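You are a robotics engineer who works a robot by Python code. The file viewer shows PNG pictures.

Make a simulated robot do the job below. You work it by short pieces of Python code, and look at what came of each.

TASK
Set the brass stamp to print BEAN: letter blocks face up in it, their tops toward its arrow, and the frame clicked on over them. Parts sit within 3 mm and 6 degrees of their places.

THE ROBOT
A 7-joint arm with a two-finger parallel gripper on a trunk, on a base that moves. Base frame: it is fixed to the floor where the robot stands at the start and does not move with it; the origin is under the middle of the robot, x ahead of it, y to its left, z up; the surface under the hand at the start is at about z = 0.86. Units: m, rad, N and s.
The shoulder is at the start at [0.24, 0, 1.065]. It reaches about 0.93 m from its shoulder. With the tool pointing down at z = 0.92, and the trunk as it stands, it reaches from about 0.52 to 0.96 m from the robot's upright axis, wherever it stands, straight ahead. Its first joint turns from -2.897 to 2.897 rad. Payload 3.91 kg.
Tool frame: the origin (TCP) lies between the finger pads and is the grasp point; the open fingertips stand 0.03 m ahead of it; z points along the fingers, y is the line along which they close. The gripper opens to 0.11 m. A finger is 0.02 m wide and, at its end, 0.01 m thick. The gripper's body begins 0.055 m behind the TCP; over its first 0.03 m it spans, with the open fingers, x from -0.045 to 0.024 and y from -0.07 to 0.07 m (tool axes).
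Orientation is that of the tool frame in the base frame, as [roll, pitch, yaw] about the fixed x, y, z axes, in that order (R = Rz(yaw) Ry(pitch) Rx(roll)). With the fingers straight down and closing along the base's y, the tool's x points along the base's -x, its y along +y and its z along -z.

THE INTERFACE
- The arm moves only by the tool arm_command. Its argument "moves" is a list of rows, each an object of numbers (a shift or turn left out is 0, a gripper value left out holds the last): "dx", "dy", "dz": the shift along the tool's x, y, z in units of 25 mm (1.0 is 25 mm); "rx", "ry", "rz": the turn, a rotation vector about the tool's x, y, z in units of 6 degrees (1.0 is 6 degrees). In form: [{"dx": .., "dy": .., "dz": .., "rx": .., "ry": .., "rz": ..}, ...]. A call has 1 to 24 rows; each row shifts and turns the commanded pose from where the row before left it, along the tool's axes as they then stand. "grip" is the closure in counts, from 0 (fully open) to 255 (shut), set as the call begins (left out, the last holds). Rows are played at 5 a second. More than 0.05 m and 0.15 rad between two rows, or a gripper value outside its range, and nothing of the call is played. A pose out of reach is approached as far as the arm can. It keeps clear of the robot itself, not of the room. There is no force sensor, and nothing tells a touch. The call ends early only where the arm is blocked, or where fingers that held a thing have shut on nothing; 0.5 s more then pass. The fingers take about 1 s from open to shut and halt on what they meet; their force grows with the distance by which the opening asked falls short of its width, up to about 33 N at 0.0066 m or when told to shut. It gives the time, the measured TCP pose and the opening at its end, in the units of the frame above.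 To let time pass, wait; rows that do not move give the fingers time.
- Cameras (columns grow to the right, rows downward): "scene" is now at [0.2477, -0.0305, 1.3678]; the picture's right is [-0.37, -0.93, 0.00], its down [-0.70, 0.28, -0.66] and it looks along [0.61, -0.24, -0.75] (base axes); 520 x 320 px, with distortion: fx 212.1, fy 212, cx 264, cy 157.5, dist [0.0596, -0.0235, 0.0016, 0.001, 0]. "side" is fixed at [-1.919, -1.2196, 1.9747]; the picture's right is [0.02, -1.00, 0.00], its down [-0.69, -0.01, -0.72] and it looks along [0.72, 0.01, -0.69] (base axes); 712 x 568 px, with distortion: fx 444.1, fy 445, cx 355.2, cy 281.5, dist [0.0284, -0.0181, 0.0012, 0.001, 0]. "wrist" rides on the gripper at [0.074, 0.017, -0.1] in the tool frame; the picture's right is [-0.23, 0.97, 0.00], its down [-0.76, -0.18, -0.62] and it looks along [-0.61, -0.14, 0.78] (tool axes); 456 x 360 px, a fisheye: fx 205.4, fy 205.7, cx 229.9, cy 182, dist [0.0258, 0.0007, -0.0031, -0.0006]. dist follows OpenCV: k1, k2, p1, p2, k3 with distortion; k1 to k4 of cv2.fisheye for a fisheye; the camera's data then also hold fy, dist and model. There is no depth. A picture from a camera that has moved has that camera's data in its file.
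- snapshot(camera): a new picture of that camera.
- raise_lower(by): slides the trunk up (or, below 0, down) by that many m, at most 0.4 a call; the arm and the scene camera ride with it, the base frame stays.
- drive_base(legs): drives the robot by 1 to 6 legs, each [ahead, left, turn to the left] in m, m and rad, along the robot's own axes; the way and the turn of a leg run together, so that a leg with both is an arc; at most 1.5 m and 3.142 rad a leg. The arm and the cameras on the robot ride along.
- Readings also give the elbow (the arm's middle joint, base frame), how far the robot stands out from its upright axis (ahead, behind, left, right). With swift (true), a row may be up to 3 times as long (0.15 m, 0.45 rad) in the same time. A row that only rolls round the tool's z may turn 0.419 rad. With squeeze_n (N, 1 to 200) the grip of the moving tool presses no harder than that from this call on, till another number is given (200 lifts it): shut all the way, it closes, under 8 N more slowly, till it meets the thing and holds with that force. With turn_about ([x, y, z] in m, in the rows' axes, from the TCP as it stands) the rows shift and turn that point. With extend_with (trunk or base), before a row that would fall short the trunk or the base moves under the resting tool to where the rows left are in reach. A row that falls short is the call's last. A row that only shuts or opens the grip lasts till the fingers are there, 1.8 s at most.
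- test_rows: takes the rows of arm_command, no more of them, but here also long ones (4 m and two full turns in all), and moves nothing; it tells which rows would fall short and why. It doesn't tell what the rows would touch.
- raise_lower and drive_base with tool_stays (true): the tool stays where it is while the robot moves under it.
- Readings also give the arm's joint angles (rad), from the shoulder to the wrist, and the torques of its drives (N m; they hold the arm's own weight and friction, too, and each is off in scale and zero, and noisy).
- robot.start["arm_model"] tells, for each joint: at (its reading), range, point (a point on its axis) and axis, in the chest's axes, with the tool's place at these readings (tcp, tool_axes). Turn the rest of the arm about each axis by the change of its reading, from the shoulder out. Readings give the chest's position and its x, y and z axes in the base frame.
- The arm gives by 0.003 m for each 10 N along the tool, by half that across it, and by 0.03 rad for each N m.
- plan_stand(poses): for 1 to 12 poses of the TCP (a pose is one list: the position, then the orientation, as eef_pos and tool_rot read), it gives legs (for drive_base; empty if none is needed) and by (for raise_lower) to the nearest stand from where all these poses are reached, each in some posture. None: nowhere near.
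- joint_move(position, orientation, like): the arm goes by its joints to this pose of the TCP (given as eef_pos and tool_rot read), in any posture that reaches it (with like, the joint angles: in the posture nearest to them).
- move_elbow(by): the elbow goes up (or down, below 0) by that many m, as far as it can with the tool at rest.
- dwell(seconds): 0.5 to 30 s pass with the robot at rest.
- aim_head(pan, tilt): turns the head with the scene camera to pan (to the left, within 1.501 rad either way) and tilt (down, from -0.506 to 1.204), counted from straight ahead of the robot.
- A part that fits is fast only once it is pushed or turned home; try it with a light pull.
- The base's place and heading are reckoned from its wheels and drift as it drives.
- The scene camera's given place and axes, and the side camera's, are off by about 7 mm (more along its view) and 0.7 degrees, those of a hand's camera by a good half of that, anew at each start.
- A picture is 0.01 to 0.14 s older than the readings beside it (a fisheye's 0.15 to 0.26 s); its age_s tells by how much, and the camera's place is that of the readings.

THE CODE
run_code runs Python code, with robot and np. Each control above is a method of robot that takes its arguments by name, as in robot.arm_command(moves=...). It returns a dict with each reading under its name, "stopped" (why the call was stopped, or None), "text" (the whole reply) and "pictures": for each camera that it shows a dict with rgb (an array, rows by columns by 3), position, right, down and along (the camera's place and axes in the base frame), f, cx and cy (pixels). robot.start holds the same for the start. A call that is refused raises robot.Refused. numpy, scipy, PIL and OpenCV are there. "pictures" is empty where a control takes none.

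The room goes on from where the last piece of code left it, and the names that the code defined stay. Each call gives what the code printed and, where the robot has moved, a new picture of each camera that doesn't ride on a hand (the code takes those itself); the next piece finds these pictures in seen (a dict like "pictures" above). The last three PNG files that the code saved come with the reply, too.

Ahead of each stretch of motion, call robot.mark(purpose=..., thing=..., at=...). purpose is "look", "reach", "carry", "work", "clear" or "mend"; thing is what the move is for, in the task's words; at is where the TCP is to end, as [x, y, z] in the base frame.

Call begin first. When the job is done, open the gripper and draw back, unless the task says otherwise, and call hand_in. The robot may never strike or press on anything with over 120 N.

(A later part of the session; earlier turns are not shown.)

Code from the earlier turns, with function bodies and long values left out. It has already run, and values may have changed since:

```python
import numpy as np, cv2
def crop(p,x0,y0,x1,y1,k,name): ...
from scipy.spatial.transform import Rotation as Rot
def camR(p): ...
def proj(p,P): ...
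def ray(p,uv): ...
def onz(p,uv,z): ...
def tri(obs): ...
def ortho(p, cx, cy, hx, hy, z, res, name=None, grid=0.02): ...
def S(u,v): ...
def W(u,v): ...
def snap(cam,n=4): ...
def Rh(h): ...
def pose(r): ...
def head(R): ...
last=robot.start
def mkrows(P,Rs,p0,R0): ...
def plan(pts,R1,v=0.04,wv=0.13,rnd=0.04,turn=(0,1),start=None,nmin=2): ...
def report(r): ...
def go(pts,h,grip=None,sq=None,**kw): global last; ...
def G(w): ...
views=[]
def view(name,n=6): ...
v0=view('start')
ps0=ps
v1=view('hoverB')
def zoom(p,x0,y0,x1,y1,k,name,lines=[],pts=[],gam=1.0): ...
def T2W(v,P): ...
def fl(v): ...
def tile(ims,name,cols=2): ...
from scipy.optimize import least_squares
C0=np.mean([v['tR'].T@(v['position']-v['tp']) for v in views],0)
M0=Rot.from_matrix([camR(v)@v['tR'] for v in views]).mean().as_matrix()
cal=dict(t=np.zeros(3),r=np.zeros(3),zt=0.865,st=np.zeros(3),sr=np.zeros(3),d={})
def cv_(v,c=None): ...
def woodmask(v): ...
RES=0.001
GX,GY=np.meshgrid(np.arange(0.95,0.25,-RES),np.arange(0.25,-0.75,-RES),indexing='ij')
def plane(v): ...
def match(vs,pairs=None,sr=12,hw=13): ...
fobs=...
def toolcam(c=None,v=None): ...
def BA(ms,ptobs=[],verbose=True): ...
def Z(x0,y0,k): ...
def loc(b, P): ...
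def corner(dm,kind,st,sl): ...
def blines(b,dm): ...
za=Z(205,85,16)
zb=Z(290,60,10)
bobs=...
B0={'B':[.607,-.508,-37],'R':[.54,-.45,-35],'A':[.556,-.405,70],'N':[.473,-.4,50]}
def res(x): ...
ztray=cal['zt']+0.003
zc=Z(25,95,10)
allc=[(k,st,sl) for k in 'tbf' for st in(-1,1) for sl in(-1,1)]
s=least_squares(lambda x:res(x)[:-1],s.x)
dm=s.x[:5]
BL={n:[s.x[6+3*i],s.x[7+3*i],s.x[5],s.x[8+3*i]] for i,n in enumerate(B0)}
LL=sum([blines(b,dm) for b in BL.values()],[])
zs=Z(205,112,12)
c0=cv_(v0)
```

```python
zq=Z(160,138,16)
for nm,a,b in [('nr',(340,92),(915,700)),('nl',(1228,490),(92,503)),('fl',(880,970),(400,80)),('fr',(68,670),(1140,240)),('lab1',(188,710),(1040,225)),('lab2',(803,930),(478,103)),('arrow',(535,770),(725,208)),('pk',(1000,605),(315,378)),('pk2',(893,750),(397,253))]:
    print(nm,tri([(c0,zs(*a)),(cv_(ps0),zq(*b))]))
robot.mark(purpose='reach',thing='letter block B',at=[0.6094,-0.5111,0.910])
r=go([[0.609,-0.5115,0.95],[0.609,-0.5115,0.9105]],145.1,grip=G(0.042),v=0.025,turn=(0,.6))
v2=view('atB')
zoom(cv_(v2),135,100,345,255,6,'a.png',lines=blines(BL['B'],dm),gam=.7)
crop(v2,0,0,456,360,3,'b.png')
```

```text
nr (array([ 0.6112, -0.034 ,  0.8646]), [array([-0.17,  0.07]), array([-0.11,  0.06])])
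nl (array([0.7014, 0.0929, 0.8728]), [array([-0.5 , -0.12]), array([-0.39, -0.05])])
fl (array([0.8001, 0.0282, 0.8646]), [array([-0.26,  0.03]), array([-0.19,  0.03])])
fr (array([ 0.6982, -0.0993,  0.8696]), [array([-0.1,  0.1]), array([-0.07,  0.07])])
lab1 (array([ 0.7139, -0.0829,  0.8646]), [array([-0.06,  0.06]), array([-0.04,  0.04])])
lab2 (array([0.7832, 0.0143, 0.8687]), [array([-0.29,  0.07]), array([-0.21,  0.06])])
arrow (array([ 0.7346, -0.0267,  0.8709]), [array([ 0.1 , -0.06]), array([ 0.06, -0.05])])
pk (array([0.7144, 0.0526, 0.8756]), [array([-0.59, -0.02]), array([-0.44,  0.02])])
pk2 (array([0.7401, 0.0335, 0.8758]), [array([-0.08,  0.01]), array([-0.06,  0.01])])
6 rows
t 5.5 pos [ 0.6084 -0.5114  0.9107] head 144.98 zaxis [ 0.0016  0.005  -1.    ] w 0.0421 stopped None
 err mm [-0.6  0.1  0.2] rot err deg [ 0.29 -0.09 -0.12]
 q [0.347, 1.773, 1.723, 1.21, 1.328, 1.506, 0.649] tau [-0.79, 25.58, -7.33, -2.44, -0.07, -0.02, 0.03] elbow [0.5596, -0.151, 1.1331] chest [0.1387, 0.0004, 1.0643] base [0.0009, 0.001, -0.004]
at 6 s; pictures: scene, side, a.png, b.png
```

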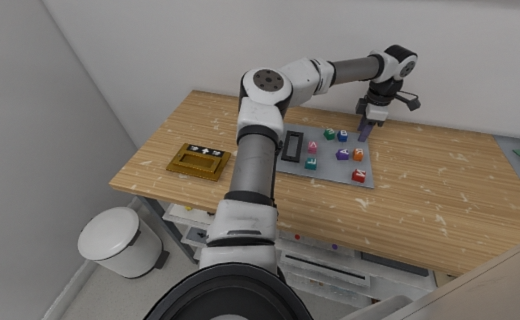

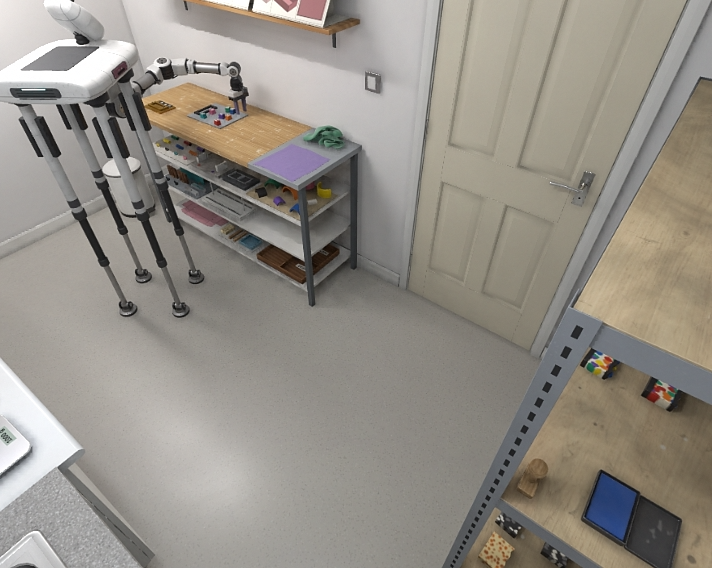

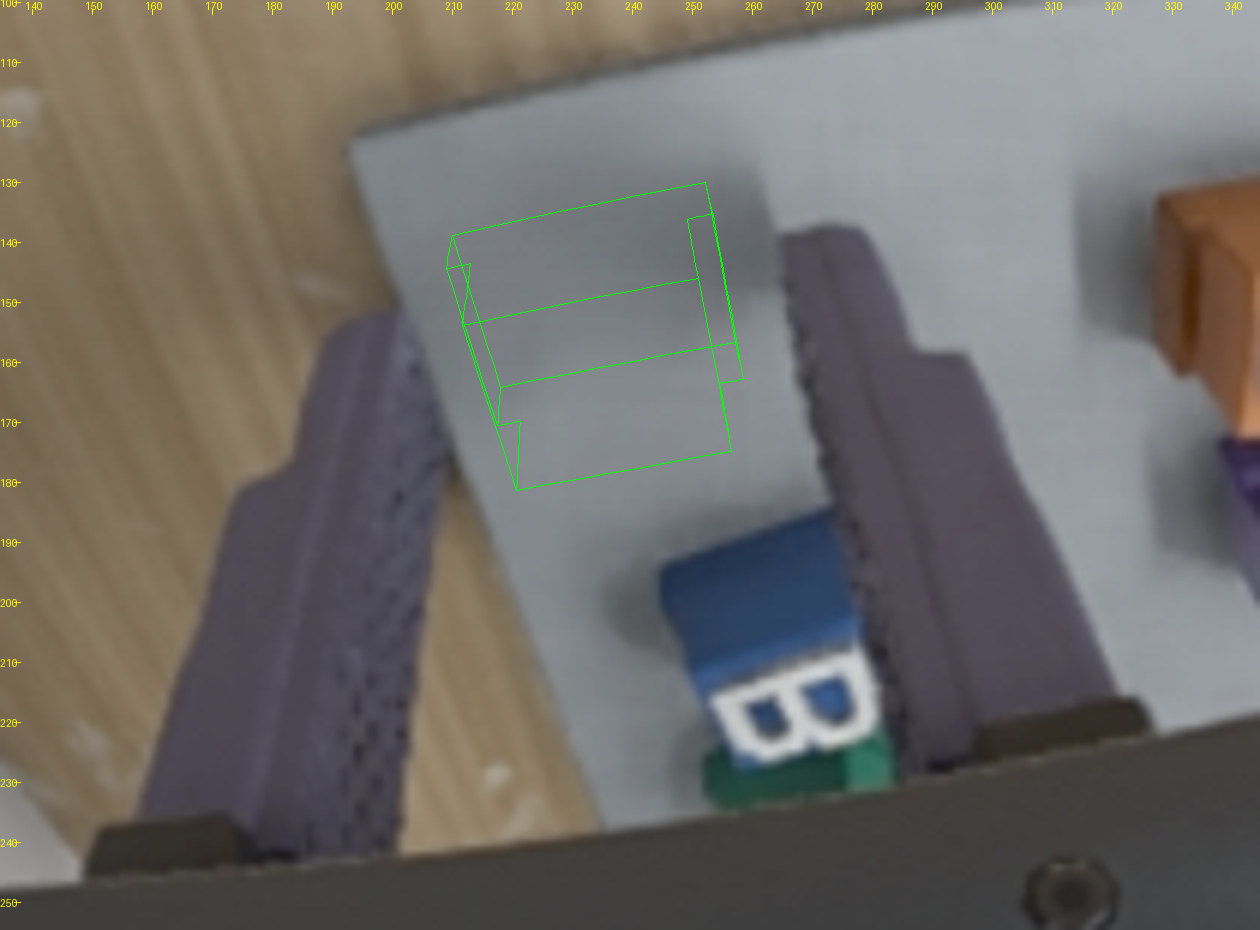

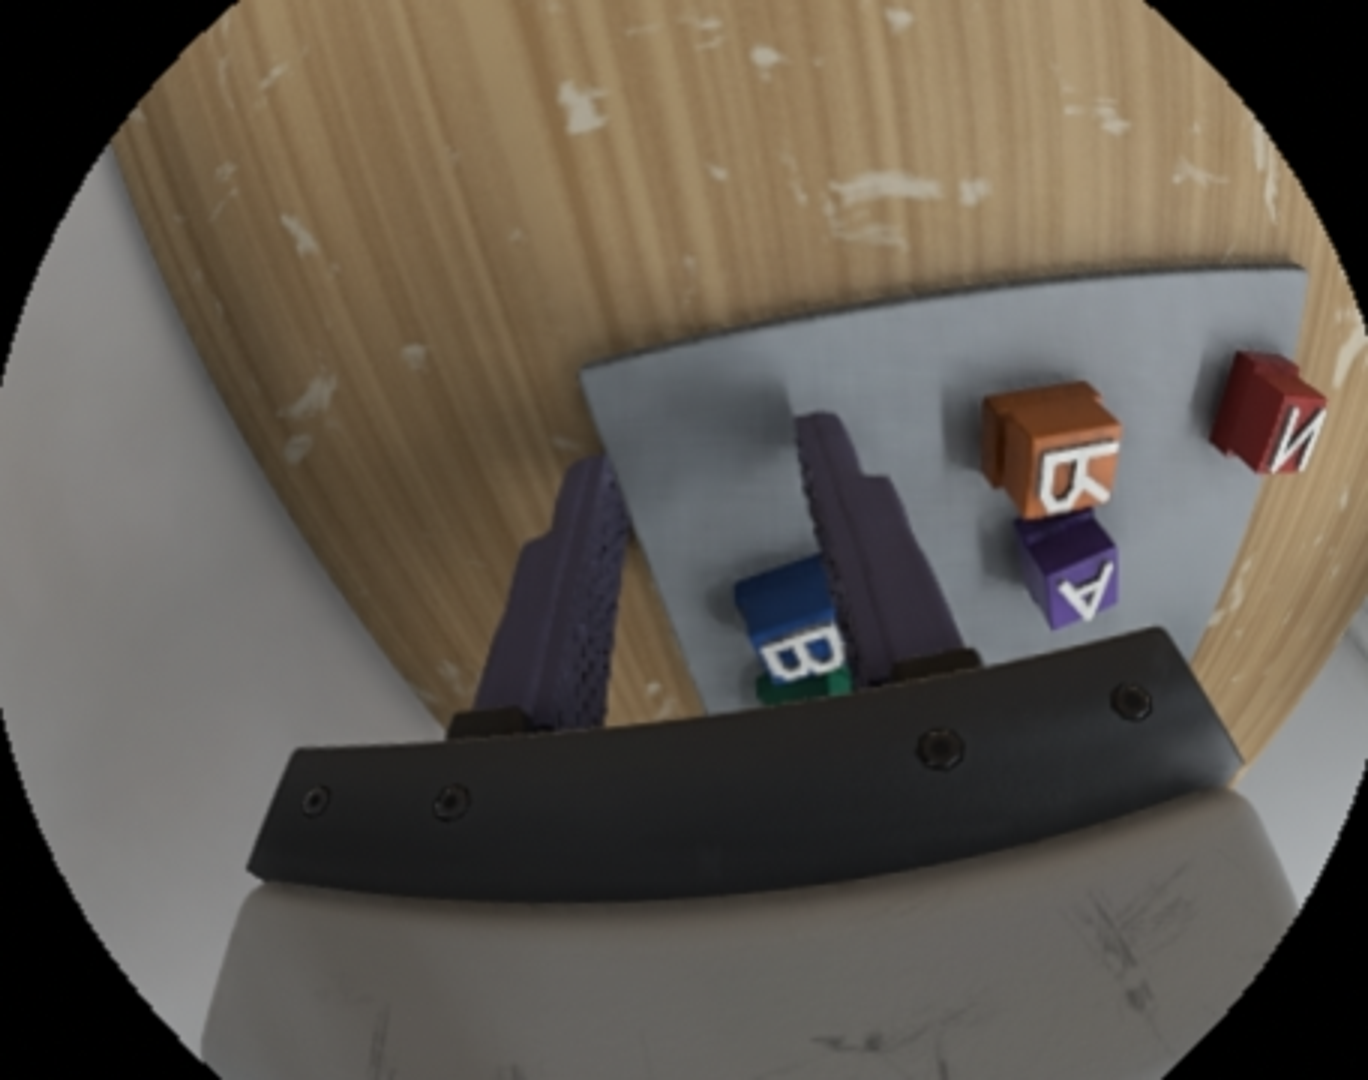

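```python
ms=match(views+[ps0],sr=6); print([(a['name'],b['name'],len(A)) for a,b,A,B in ms]); BA(ms)
ps1=snap('scene',8); ps1['name']='scene1'
v2b=snap('wrist',6); print(np.abs(v2b['rgb'].astype(float)-v2['rgb'])[180:235,240:285].mean())
LL=sum([blines(b,dm) for b in BL.values()],[])
zoom(cv_(v2),232,175,297,240,16,'a.png',gam=.7)
zoom(cv_(ps1),270,118,380,194,12,'b.png',lines=LL,gam=.7)
zoom(cv_(v2),315,80,450,215,9,'c.png',lines=LL,gam=.7)
```

```text
[('start', 'hoverB', 23), ('start', 'atB', 13), ('start', 'scene0', 24), ('hoverB', 'atB', 21), ('hoverB', 'scene0', 22), ('atB', 'scene0', 17)]
t mm [ 0.532  -4.2106  3.9159] [0.6049 0.2595 3.1408] 
r deg [ 0.0484 -0.0474 -0.1776] [0.0654 0.0741 0.0898] 
zt 0.8612468301748706 0.0031357543243219666 finger [0.0095 0.0007 0.0274] [0.0002 0.0003 0.0031] 
scene [-0.0025  0.0016 -0.0105] [-0.3258  0.1459 -0.0458]
finger res px [-0.2 -0.1  0.1 -0.2  0.1  0.3 -0.   0.3  0.3  0.3  0.1 -0.4 -0.2 -0.1]
n 120 rms 0.24829917988639266
  start [-0.08 -0.04  0.07] [-0.   -0.01  0.06]
  hoverB [-0.43  0.72 -0.04] [ 0.07  0.06 -0.19]
  atB [ 0.63 -0.62 -0.01] [-0.05 -0.05  0.01]
1.298855218855219
at 6 s; pictures: a.png, b.png, c.png
```

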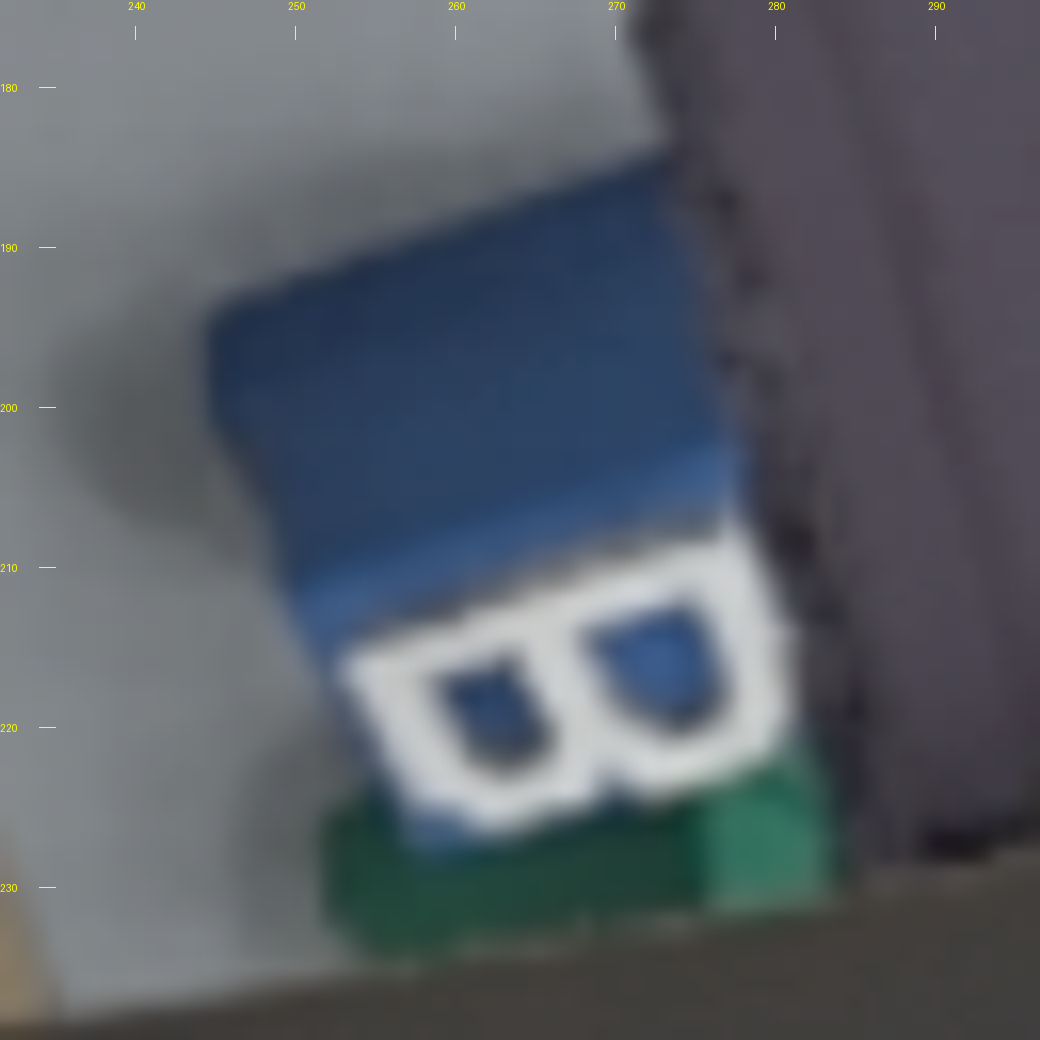

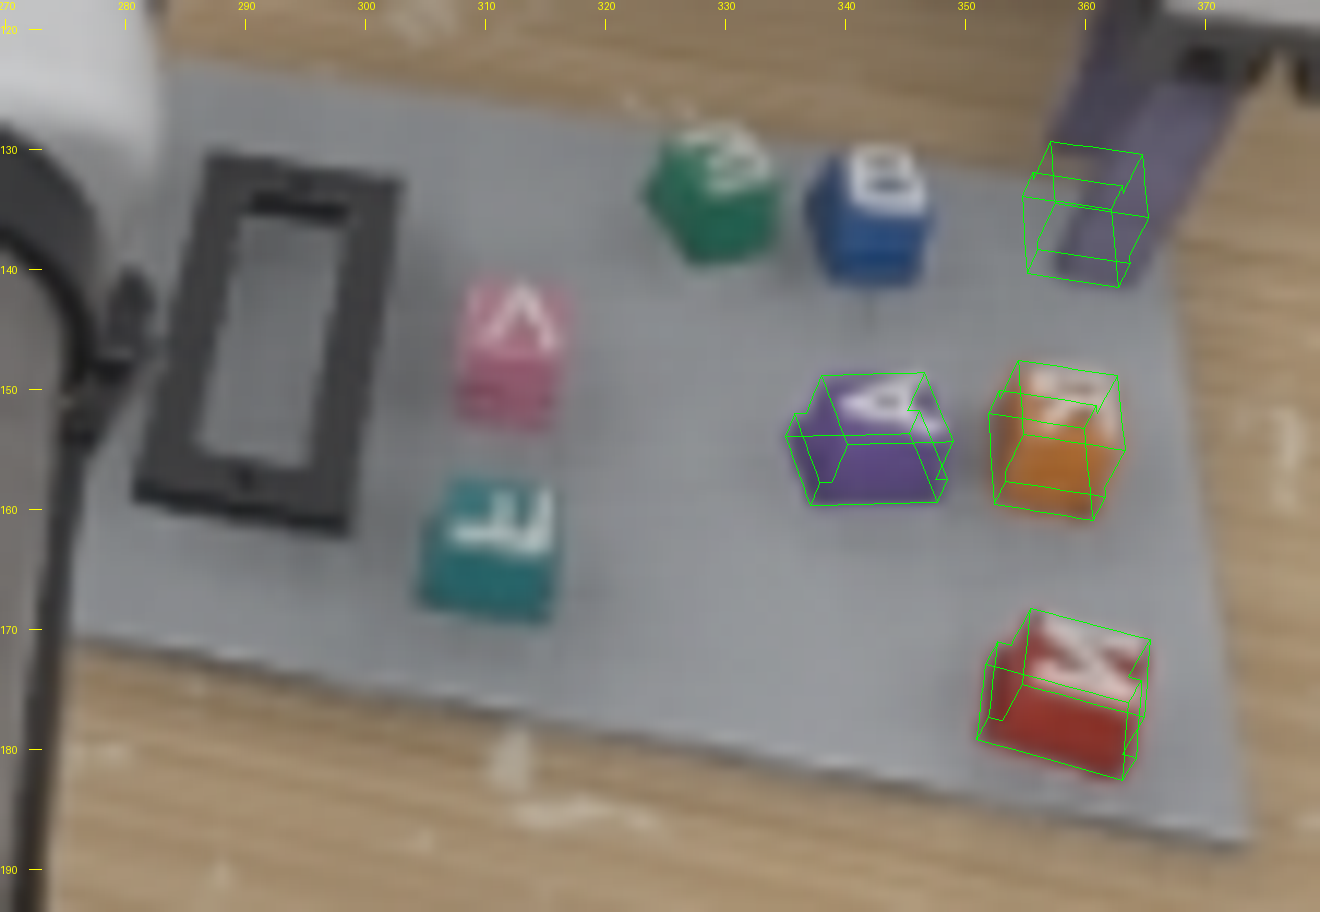

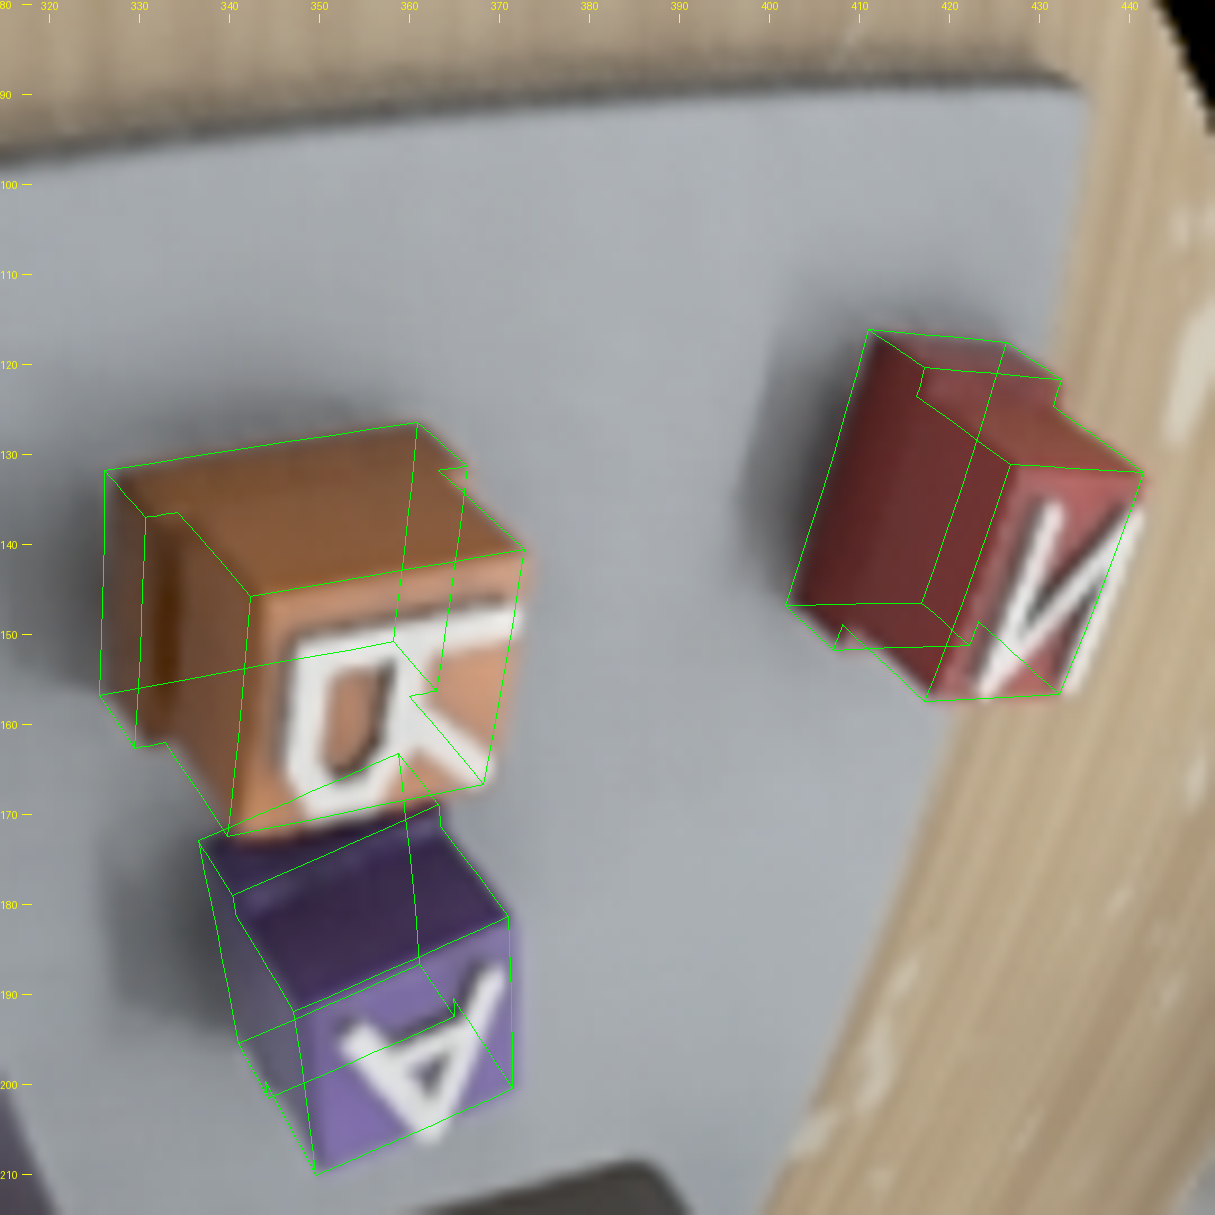

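```python
from scipy.ndimage import map_coordinates
def Rz(a):
    a=np.radians(a); return np.array([[np.cos(a),-np.sin(a),0],[np.sin(a),np.cos(a),0],[0,0,1]])
def bboxes(b,dm_=None):
    Wd,D,H,Df,hf=dm if dm_ is None else dm_; R=Rz(b[3])
    return [(loc(b,[0,0,H/2]),R,np.array([D,Wd,H])/2),(loc(b,[0,0,hf/2]),R,np.array([Df,Wd,hf])/2),(loc(b,[0,0,H+.001]),R,np.array([.022,.017,.002])/2)]
def gboxes(p):
    B=[]
    for s in(-1,1):
        B.append((T2W(p,[0,s*(p['width']/2+.0055),-.013]),p['tR'],np.array([.0108,.0062,.042])))
        B.append((T2W(p,[0,s*(p['width']/2+.009),-.027]),p['tR'],np.array([.0108,.009,.028])))
    B.append((T2W(p,[-.01,0,-.07]),p['tR'],np.array([.035,.07,.017]))); return B
def hidden(o,P,boxes,eps=.0002):
    h=np.zeros(len(P),bool)
    for c,R,e in boxes:
        a=(o-c)@R; d=(P-o)@R; d=np.where(np.abs(d)<1e-12,1e-12,d); e=e-eps
        t1=(-e-a)/d; t2=(e-a)/d; tn=np.minimum(t1,t2).max(1); tf=np.maximum(t1,t2).min(1)
        h|=(tn<tf)&(tn<1)&(tf>0)
    return h
def segs(lines): return np.array([[l[i],l[i+1]] for l in lines for i in range(len(l)-1)])
def edgefit(model,x0,cams,occl=lambda p:[],sig=None,rng=(3,2,1.5,1.2,1.0),thr=4,verbose=True):
    # model(x,p)->(lines,boxes)
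    x=np.array(x0,float)
    for rg in rng:
        O=[]
        for p in cams:
            L,Bx=model(x,p); Sg=segs(L); ids=[];ts=[]
            e=proj(p,Sg.reshape(-1,3)).reshape(-1,2,2); ln=np.linalg.norm(e[:,1]-e[:,0],axis=1)
            for i,l in enumerate(ln):
                if l>=4: t=np.linspace(1.8/l,1-1.8/l,max(1,int((l-3)/1.5))); ids+=[i]*len(t); ts+=list(t)
            if not ids: O.append(None); continue
            ids=np.array(ids); ts=np.array(ts)[:,None]; P=Sg[ids,0]*(1-ts)+Sg[ids,1]*ts
            ok=~hidden(p['position'],P,Bx+occl(p)+(gboxes(p) if 'tR' in p else []))
            u=proj(p,P); tg=proj(p,P+(Sg[ids,1]-Sg[ids,0])*.01)-u; tg/=np.linalg.norm(tg,axis=1)[:,None]; n=np.c_[-tg[:,1],tg[:,0]]
            s=np.arange(-rg-.6,rg+.61,.1); Q=u[:,None,None]+s[None,:,None,None]*n[:,None,None]+np.array([-1,0,1])[None,None,:,None]*tg[:,None,None]
            im=cv2.cvtColor(p['rgb'].astype(np.float32),cv2.COLOR_RGB2YCrCb)
            pr=np.stack([map_coordinates(im[...,c],[Q[...,1],Q[...,0]],order=3,mode='nearest').mean(2) for c in range(3)],-1)
            g=np.linalg.norm(pr[:,10:]-pr[:,:-10],axis=2); sc=s[5:-5]
            pk=(g[:,1:-1]>=g[:,2:])&(g[:,1:-1]>=g[:,:-2]); sc=sc[1:-1]; g=g[:,1:-1]
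            k=(g*pk*np.exp(-(sc/rg)**2)).argmax(1); gv=(g*pk)[np.arange(len(k)),k]; ok&=gv>thr
            ok&=(u[:,0]>2)&(u[:,1]>2)&(u[:,0]<im.shape[1]-3)&(u[:,1]<im.shape[0]-3)
            O.append((ids[ok],ts[ok],(u+sc[k][:,None]*n)[ok],n[ok],np.minimum(1,gv[ok]/15)))
        def res(x):
            R=[]
            for p,o in zip(cams,O):
                if o is None: continue
                ids,ts,q,n,wt=o; Sg=segs(model(x,p)[0]); R.append(((proj(p,Sg[ids,0]*(1-ts)+Sg[ids,1]*ts)-q)*n).sum(1)*wt/.3)
            if sig is not None: R.append((x-x0)/np.array(sig))
            return np.concatenate(R)
        s=least_squares(res,x,loss='soft_l1',x_scale='jac'); x=s.x
    sd=np.sqrt(np.diag(np.linalg.pinv(s.jac.T@s.jac)))
    if verbose: print('fit',np.round(x,5),'\n  sd',np.round(sd,5),'n',len(s.fun),'med',round(np.median(np.abs(s.fun))*.3,2))
    return x
np.set_printoptions(suppress=True,precision=5,linewidth=170)
# refine sizes with R, A, N in the near views
def m3(x,p):
    bs=[[x[6+3*i],x[7+3*i],x[5],x[8+3*i]] for i in range(3)]
    return sum([blines(b,x[:5]) for b in bs],[]),sum([bboxes(b,x[:5]) for b in bs],[])
x=edgefit(m3,np.r_[dm,.8699,np.concatenate([np.array(BL[n])[[0,1,3]] for n in 'RAN'])],[cv_(v0),cv_(v1),cv_(v2)],rng=(1.5,1.2,1,1))
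dm=x[:5]; ztray=x[5]
for i,n in enumerate('RAN'): BL[n]=[x[6+3*i],x[7+3*i],x[5],x[8+3*i]]
zd=Z(232,175,16); ze=Z(270,118,12)
def cornerfit(obs,b0):
    s=least_squares(lambda x:np.concatenate([proj(cv_(v),loc([x[0],x[1],ztray,x[2]],corner(dm,k,st,sl)))[0]-uv for v,k,st,sl,uv in obs]),b0,x_scale=[.001,.001,1]); print(s.x,np.round(s.fun,1)); return s.x
def fitblock(n,x0,vs,rng=(1.5,1.2,1,1)):
    x=edgefit(lambda x,p:(blines([x[0],x[1],ztray,x[2]],dm),bboxes([x[0],x[1],ztray,x[2]])),x0,[cv_(v) for v in vs],occl=lambda p:sum([bboxes(b) for k,b in BL.items() if k!=n],[]),rng=rng)
    BL[n]=[x[0],x[1],ztray,x[2]]
x=cornerfit([(v2,'b',1,-1,zd(203,308)),(v2,'t',1,-1,zd(278,590)),(v2,'t',1,1,zd(410,862)),(ps1,'b',-1,1,ze(826,287)),(ps1,'b',-1,-1,ze(918,288))],[.63,-.46,-25])
fitblock('B',x,[v2,ps1])
x=cornerfit([(ps0,'b',-1,1,ze(688,270)),(ps0,'b',-1,-1,ze(770,252))],[.65,-.42,0])
fitblock('E',x,[v0,v1,ps0],rng=(2.5,2,1.5,1.2,1))
LL=sum([blines(BL[n],dm) for n in 'BE'],[])
tile([zoom(cv_(v2),232,175,297,240,10,None,lines=LL,gam=.7),zoom(cv_(ps1),315,118,355,158,16,None,lines=LL,gam=.7),zoom(cv_(v1),250,160,290,200,16,None,lines=blines(BL['E'],dm),gam=.7),zoom(cv_(v0),60,160,100,200,16,None,lines=blines(BL['E'],dm),gam=.7)],'a.png')
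```

```text
fit [  0.02318   0.02532   0.02357   0.03134   0.00909   0.86943   0.54338  -0.45094 -34.31992   0.55863  -0.40857  70.73373   0.47656  -0.40312  46.72501] 
  sd [0.00007 0.00007 0.00009 0.00011 0.00017 0.00011 0.00004 0.00008 0.20394 0.00006 0.0001  0.3293  0.00007 0.0001  0.27278] n 625 med 0.19
[  0.62927  -0.4564  -24.75919] [-0.3 -0.3 -0.1  0.4  0.3 -0.5 -0.3 -0.2 -0.7 -0. ]
fit [  0.62908  -0.4565  -22.90952] 
  sd [0.00013 0.00008 0.63054] n 57 med 0.1
[ 0.6527  -0.42323 -6.40886] [ 0.2 -0.1 -0.2  0.1]
fit [ 0.65102 -0.42297 -3.22552] 
  sd [0.00015 0.00012 0.80597] n 71 med 0.16
at 6 s; pictures: a.png
```

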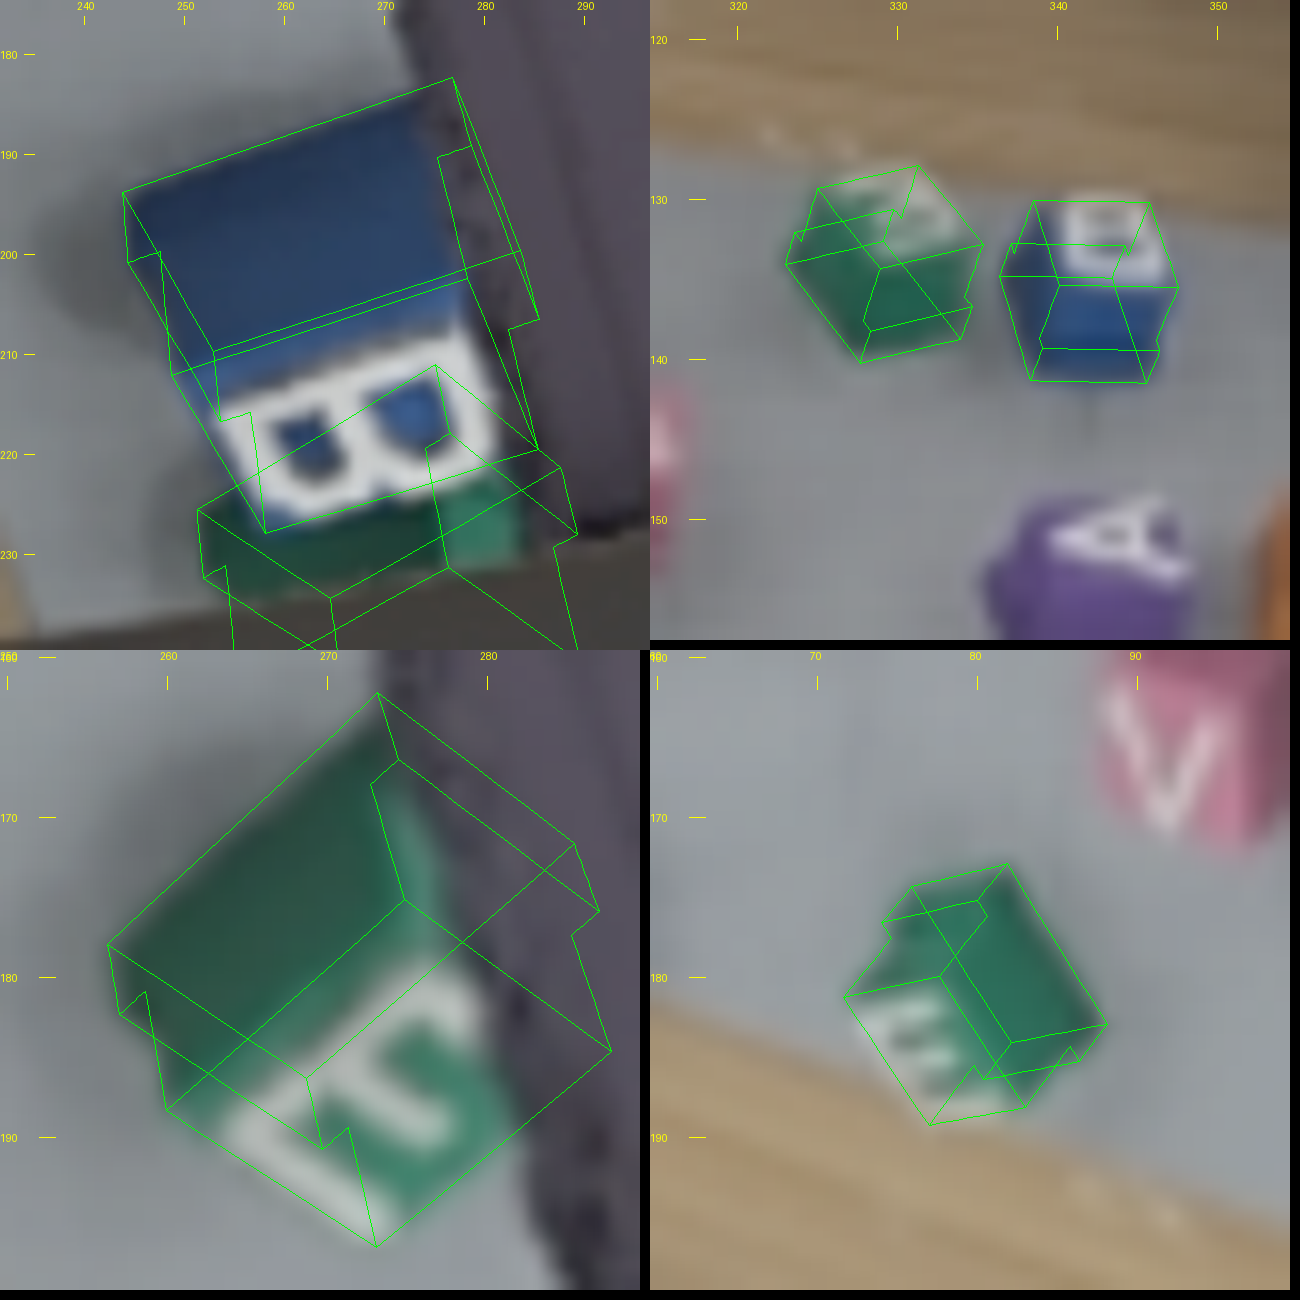

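```python
robot.mark(purpose='reach',thing='letter block B',at=[0.629,-0.4562,0.9092])
r=go([[0.629,-0.4562,0.9092]],156.7,v=0.02,turn=(0,.5))
v3=view('atB2')
zoom(cv_(v3),180,110,300,220,9,'a.png',lines=blines(BL['B'],dm),gam=.7)
def rel(n,v):
    p=cv_(v); b=BL[n]; print(n,'in tool mm',np.round((np.array(b[:3])-p['tp'])@p['tR']*1e3,2),'dh',round((b[3]-head(p['tR']))%360-180,2))
fitblock('B',np.array(BL['B'])[[0,1,3]],[v3],rng=(3,2,1.5,1)); rel('B',v3)
```

```text
6 rows
t 7.1 pos [ 0.6283 -0.4549  0.9084] head 156.67 zaxis [ 0.003  0.003 -1.   ] w 0.0421 stopped None
 err mm [-0.7  1.3 -0.8] rot err deg [ 0.17 -0.17 -0.03]
 q [0.183, 1.799, 1.721, 1.379, 1.318, 1.473, 0.447] tau [-0.29, 23.31, -8.19, -1.92, -0.09, -0.06, 0.07] elbow [0.5801, -0.0965, 1.1397] chest [0.1388, 0.0005, 1.0643] base [0.0009, 0.001, -0.004]
fit [  0.62815  -0.45694 -20.80518] 
  sd [0.00006 0.0001  0.32148] n 100 med 0.19
B in tool mm [ 2.09 -0.61 38.96] dh 2.53
at 7 s; pictures: scene, side, a.png
```

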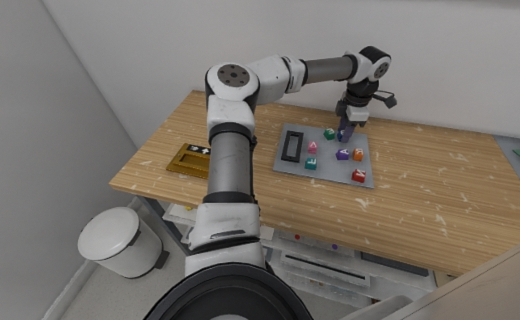

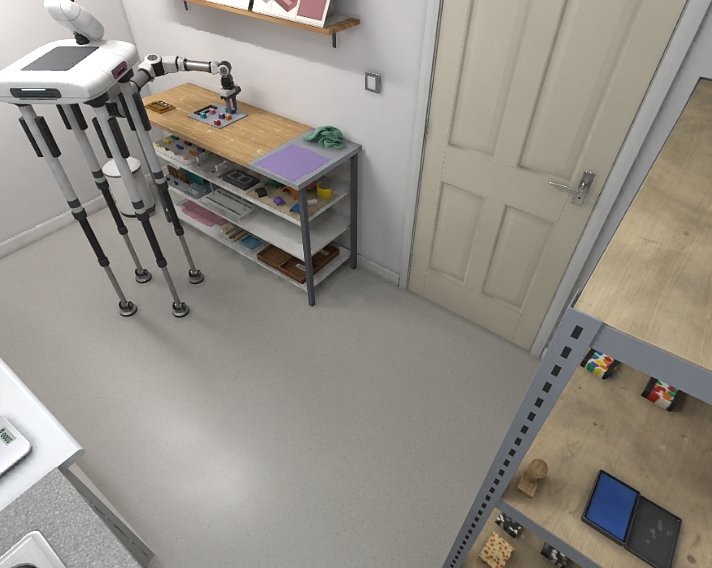

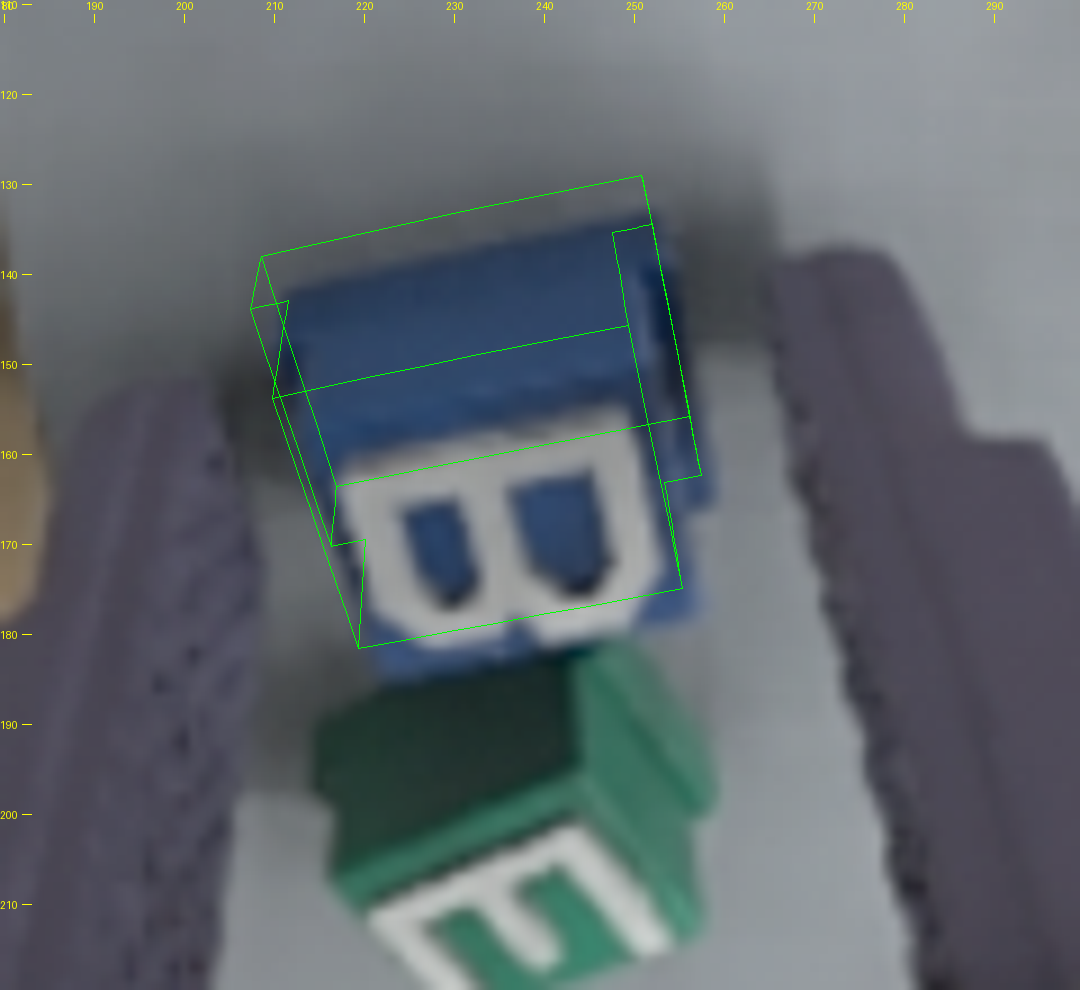

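```python
import inspect
PS,PR=.0012,.003
def BA(ms,verbose=True,use=None):
    names=[v['name'] for v in (use or views)]
    def un(x): return dict(t=x[:3],r=x[3:6],zt=x[6],st=x[7:10],sr=x[10:13],f=x[13:16],d={**cal['d'],**{n:x[16+6*i:22+6*i] for i,n in enumerate(names)}})
    def res(x,split=False):
        c=un(x); R=[x[:3]/.005,x[3:6]/.007,x[7:10]/.008,x[10:13]/.012,(x[13:16]-[.01,0,.03])/[.001,.001,.003],[(x[6]-.861)/.0001]]
        for n in names: R.append(c['d'][n]/np.r_[[PS]*3,[PR]*3])
        tc=toolcam(c); F=[(proj(tc,[sx*x[13],sy*(w/2+x[14]),x[15]])[0]-uv)/.3 for w,sy,sx,uv in fobs]
        Mx=mres(ms,c)
        if split: return R,F,Mx
        return np.concatenate(R+F+Mx)
    x0=np.r_[cal['t'],cal['r'],cal['zt'],cal['st'],cal['sr'],cal.get('f',[.01,0,.03]),np.concatenate([cal['d'].get(n,np.zeros(6)) for n in names])]
    s=least_squares(res,x0,loss='soft_l1',f_scale=2,x_scale=.001,max_nfev=20); cal.update(un(s.x))
    sd=np.sqrt(np.diag(np.linalg.inv(s.jac.T@s.jac))); R,F,Mx=res(s.x,True)
    print('t mm',np.round(s.x[:3]*1e3,2),np.round(sd[:3]*1e3,2),'r deg',np.round(np.degrees(s.x[3:6]),2),np.round(np.degrees(sd[3:6]),2),'finger',s.x[13:16],sd[13:16])
    print('n',sum(len(m) for m in Mx)//2,'rms',np.sqrt(np.mean(np.concatenate(Mx)**2)))
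    if verbose:
        for v in (use or views): showd(v)
def showd(v):
    n=v['name']; p=cv_(v); print(' ',n,'true-read',np.round(cal['d'][n][:3]*1e3,2),np.round(np.degrees(cal['d'][n][3:]),2),' true-cmd',np.round((p['tp']-v['cmd'][0])*1e3,2),np.round(np.degrees(Rot.from_matrix(p['tR']@v['cmd'][1].T).as_rotvec()),2))
def mres(ms,c):
    CV={}; Mx=[]
    for a,b,A,B in ms:
        for v in(a,b):
            if v['name'] not in CV: CV[v['name']]=cv_(v,c)
        pa,pb=CV[a['name']],CV[b['name']]; Pa=onz(pa,A,c['zt']); Pb=onz(pb,B,c['zt'])
        sg=np.hypot(*[np.sum((P-p['position'])**2,1)/(p['position'][2]-c['zt'])/205*.1 for P,p in((Pa,pa),(Pb,pb))])
        Mx.append(((Pa-Pb)[:,:2]/sg[:,None]).ravel())
    return Mx
ms=match(views+[ps0],sr=7); BA(ms)
x=edgefit(m3,np.r_[dm,ztray,np.concatenate([np.array(BL[n])[[0,1,3]] for n in 'RAN'])],[cv_(v) for v in views],rng=(1.5,1.2,1,1))
dm=x[:5]; ztray=x[5]
for i,n in enumerate('RAN'): BL[n]=[x[6+3*i],x[7+3*i],x[5],x[8+3*i]]
fitblock('B',[.6291,-.4565,-23],[v2,v3]); rel('B',v3)
fitblock('E',np.array(BL['E'])[[0,1,3]],[v1,v3])
zoom(cv_(v3),180,110,300,230,9,'a.png',lines=blines(BL['B'],dm)+blines(BL['E'],dm),gam=.7)
```

```text
t mm [ 0.39 -4.26  4.07] [0.48 0.31 0.82] r deg [ 0.08 -0.02 -0.26] [0.09 0.09 0.11] finger [0.0095  0.00064 0.02736] [0.00012 0.00026 0.00098]
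n 156 rms 0.45132849846631795
  start true-read [-0.57  0.13  0.15] [ 0.08 -0.08  0.09]  true-cmd [-0.57  0.13  0.15] [ 0.08 -0.08  0.09]
  hoverB true-read [ 0.04  1.61 -0.27] [ 0.09  0.07 -0.19]  true-cmd [ 0.94  2.51 -1.07] [ 0.28  0.02 -0.15]
  atB true-read [ 1.13  0.26 -0.2 ] [-0.03 -0.04  0.02]  true-cmd [ 0.53  0.36 -0.  ] [ 0.26 -0.13 -0.1 ]
  atB2 true-read [-0.45 -2.56  0.51] [-0.09 -0.03 -0.04]  true-cmd [-1.15 -1.26 -0.29] [ 0.09 -0.21 -0.07]
fit [  0.0231    0.02521   0.02365   0.03139   0.0096    0.86935   0.5438   -0.45022 -34.20203   0.559    -0.40768  71.1444    0.47699  -0.40262  47.786  ] 
  sd [0.00004 0.00005 0.00007 0.00007 0.00012 0.00009 0.00003 0.00006 0.14736 0.00004 0.00007 0.20557 0.00006 0.00008 0.19424] n 1051 med 0.19
fit [  0.62929  -0.45556 -21.7885 ] 
  sd [0.00004 0.00004 0.20649] n 201 med 0.19
B in tool mm [-2.2  -0.46 39.56] dh 1.58
fit [ 0.65142 -0.42187 -4.277  ] 
  sd [0.00006 0.00005 0.26654] n 131 med 0.18
at 7 s; pictures: a.png
```

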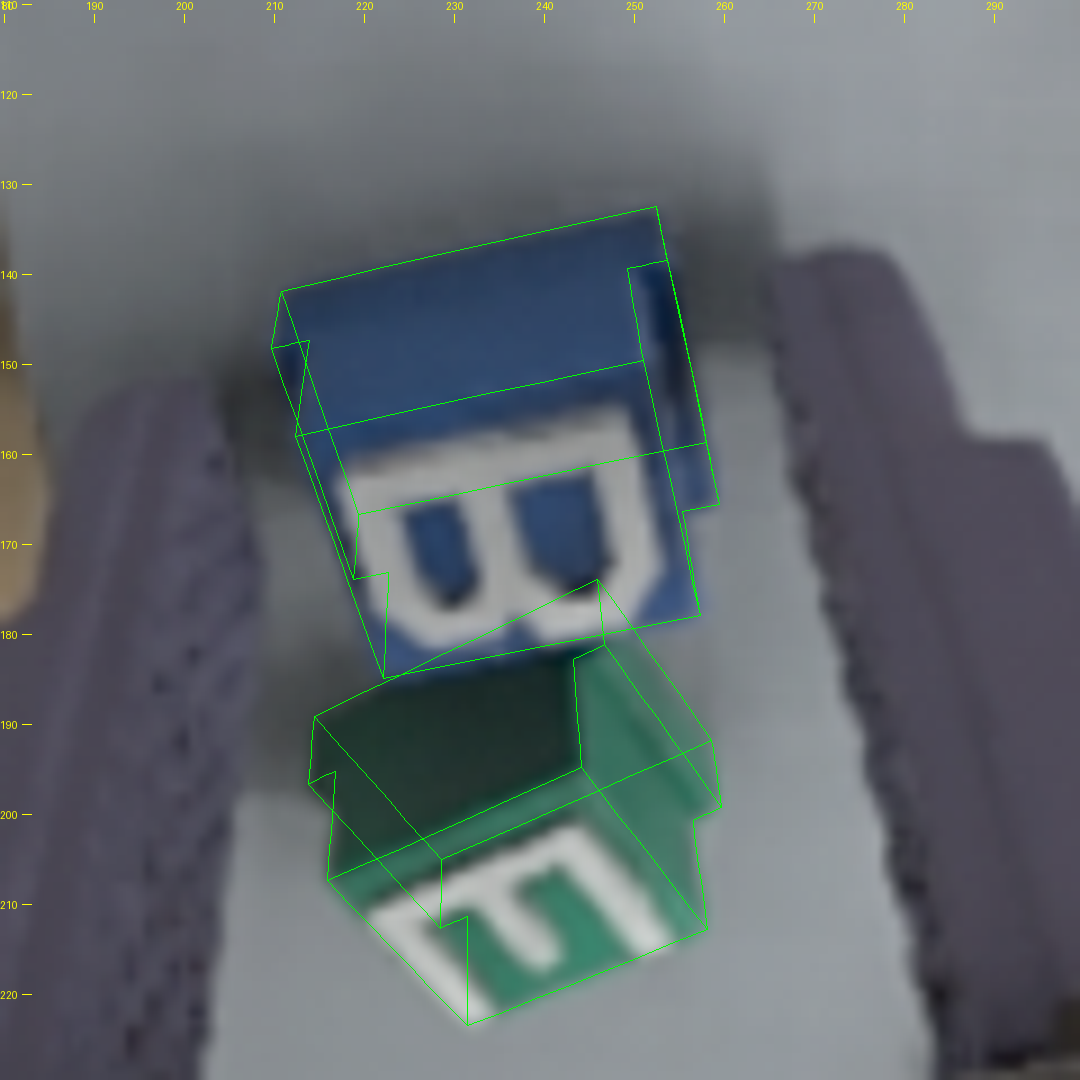

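```python
def grip(g,sq=None):
    global last
    a=dict(moves=[{}],grip=g)
    if sq: a['squeeze_n']=sq
    last=robot.arm_command(**a); report(last); return last
try: r=grip(255,22)
except robot.Refused as e: print(e)
v4=view('holdB')
zoom(cv_(v4),180,110,300,230,9,'a.png',gam=.7)
```

```text
t 8.3 pos [ 0.6283 -0.455   0.9083] head 156.67 zaxis [ 0.003  0.003 -1.   ] w 0.025 stopped None
 err mm [-0.7  1.2 -0.9] rot err deg [ 0.17 -0.17 -0.03]
 q [0.183, 1.799, 1.721, 1.377, 1.318, 1.473, 0.447] tau [-0.7, 22.97, -8.24, -2.27, -0.01, -0.13, 0.0] elbow [0.5801, -0.0965, 1.1397] chest [0.1387, 0.0004, 1.0643] base [0.0009, 0.001, -0.004]
at 8 s; pictures: scene, side, a.png
```

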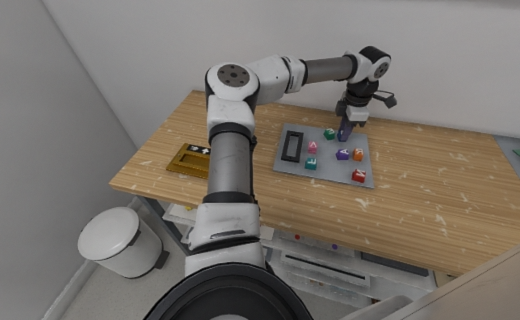

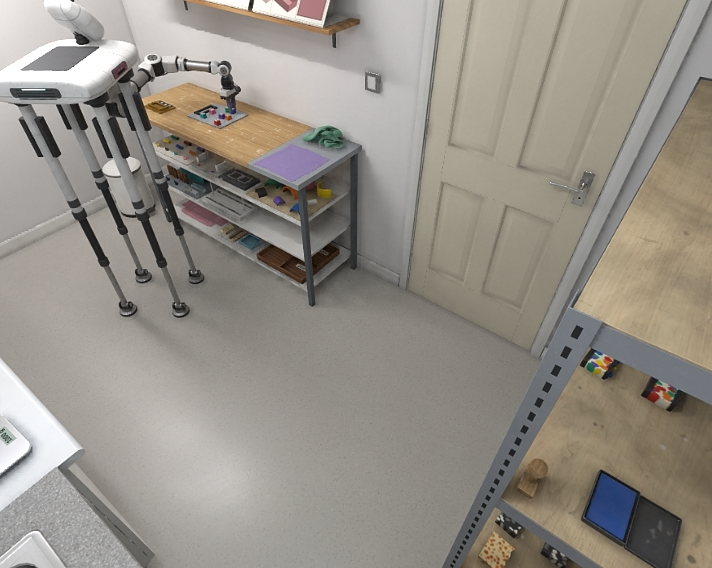

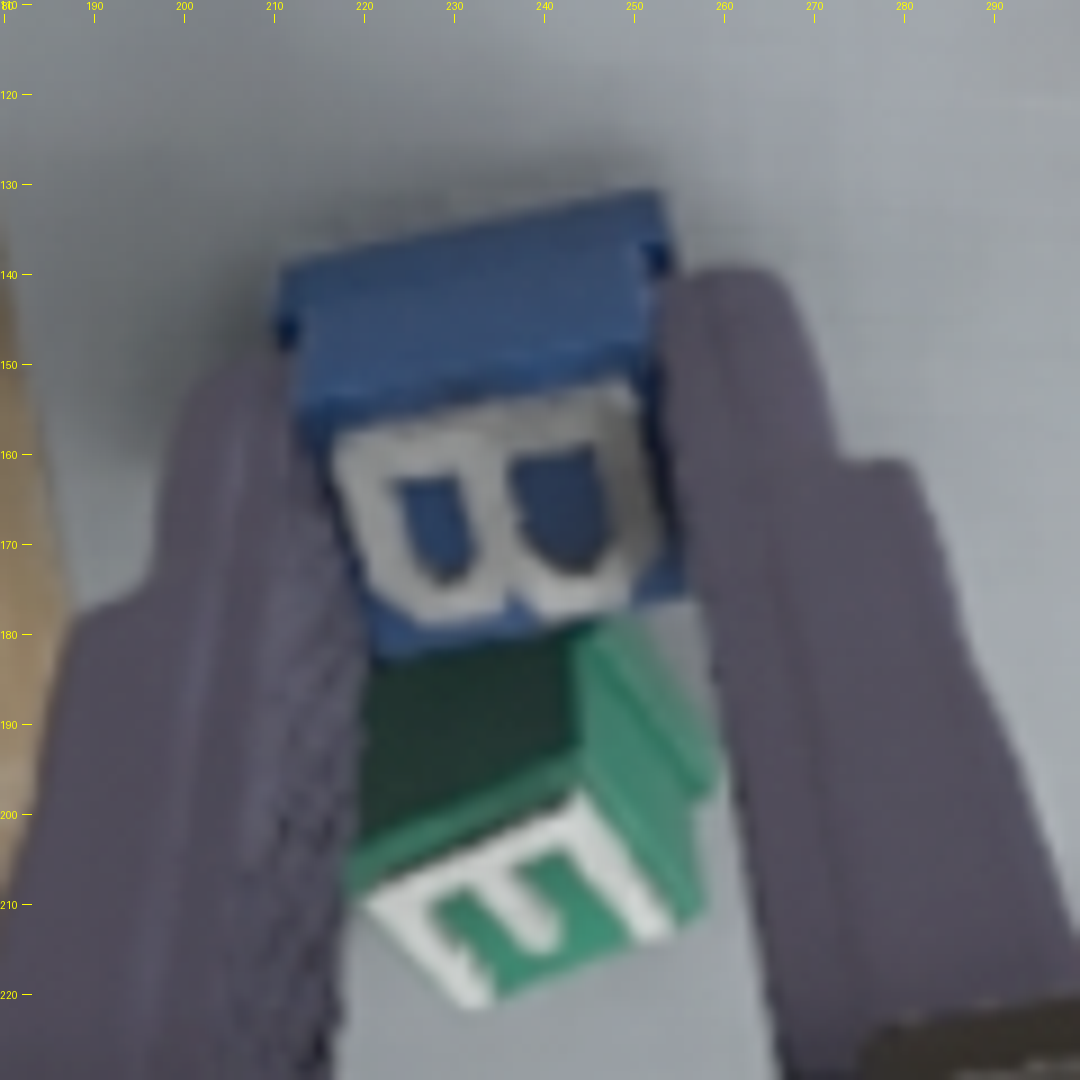

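```python
def locate(v,refs=None,sr=7):
    refs=[u for u in (refs or views) if u is not v]; cal['d'][v['name']]=np.zeros(6)
    for it in range(2):
        m=match([v]+refs,pairs=lambda a,b:a is v,sr=sr if it==0 else 3)
        def res(x):
            c=dict(cal); c['d']={**cal['d'],v['name']:x}; return np.concatenate([x/np.r_[[PS]*3,[PR]*3]]+mres(m,c))
        s=least_squares(res,cal['d'][v['name']],loss='soft_l1',f_scale=2,x_scale=.001); cal['d'][v['name']]=s.x
    print('matches',sum(len(k[2]) for k in m),'rms %.2f'%np.std(s.fun[6:])); showd(v)
locate(v4)
fitblock('B',np.array(BL['B'])[[0,1,3]],[v4]); rel('B',v4)
print([v['age_s'] for v in views])
rows,_,_=plan([[0.629,-0.4562,0.975],[0.662,-0.0445,0.965]],Rh(143.5),rnd=.035,turn=(.15,.9))
print(len(rows),robot.test_rows(moves=rows)['text'])
```

```text
matches 37 rms 0.38
  holdB true-read [ 0.89 -0.52  0.33] [-0.07  0.02  0.02]  true-cmd [ 0.19  0.68 -0.57] [ 0.11 -0.15 -0.01]
fit [  0.62912  -0.45546 -22.67818] 
  sd [0.00008 0.00005 0.28726] n 87 med 0.16
B in tool mm [ 0.08  0.15 39.28] dh 0.64
[0.195, 0.221, 0.218, 0.205, 0.225]
16 every row is in reach
at 8 s; pictures: scene, side
```

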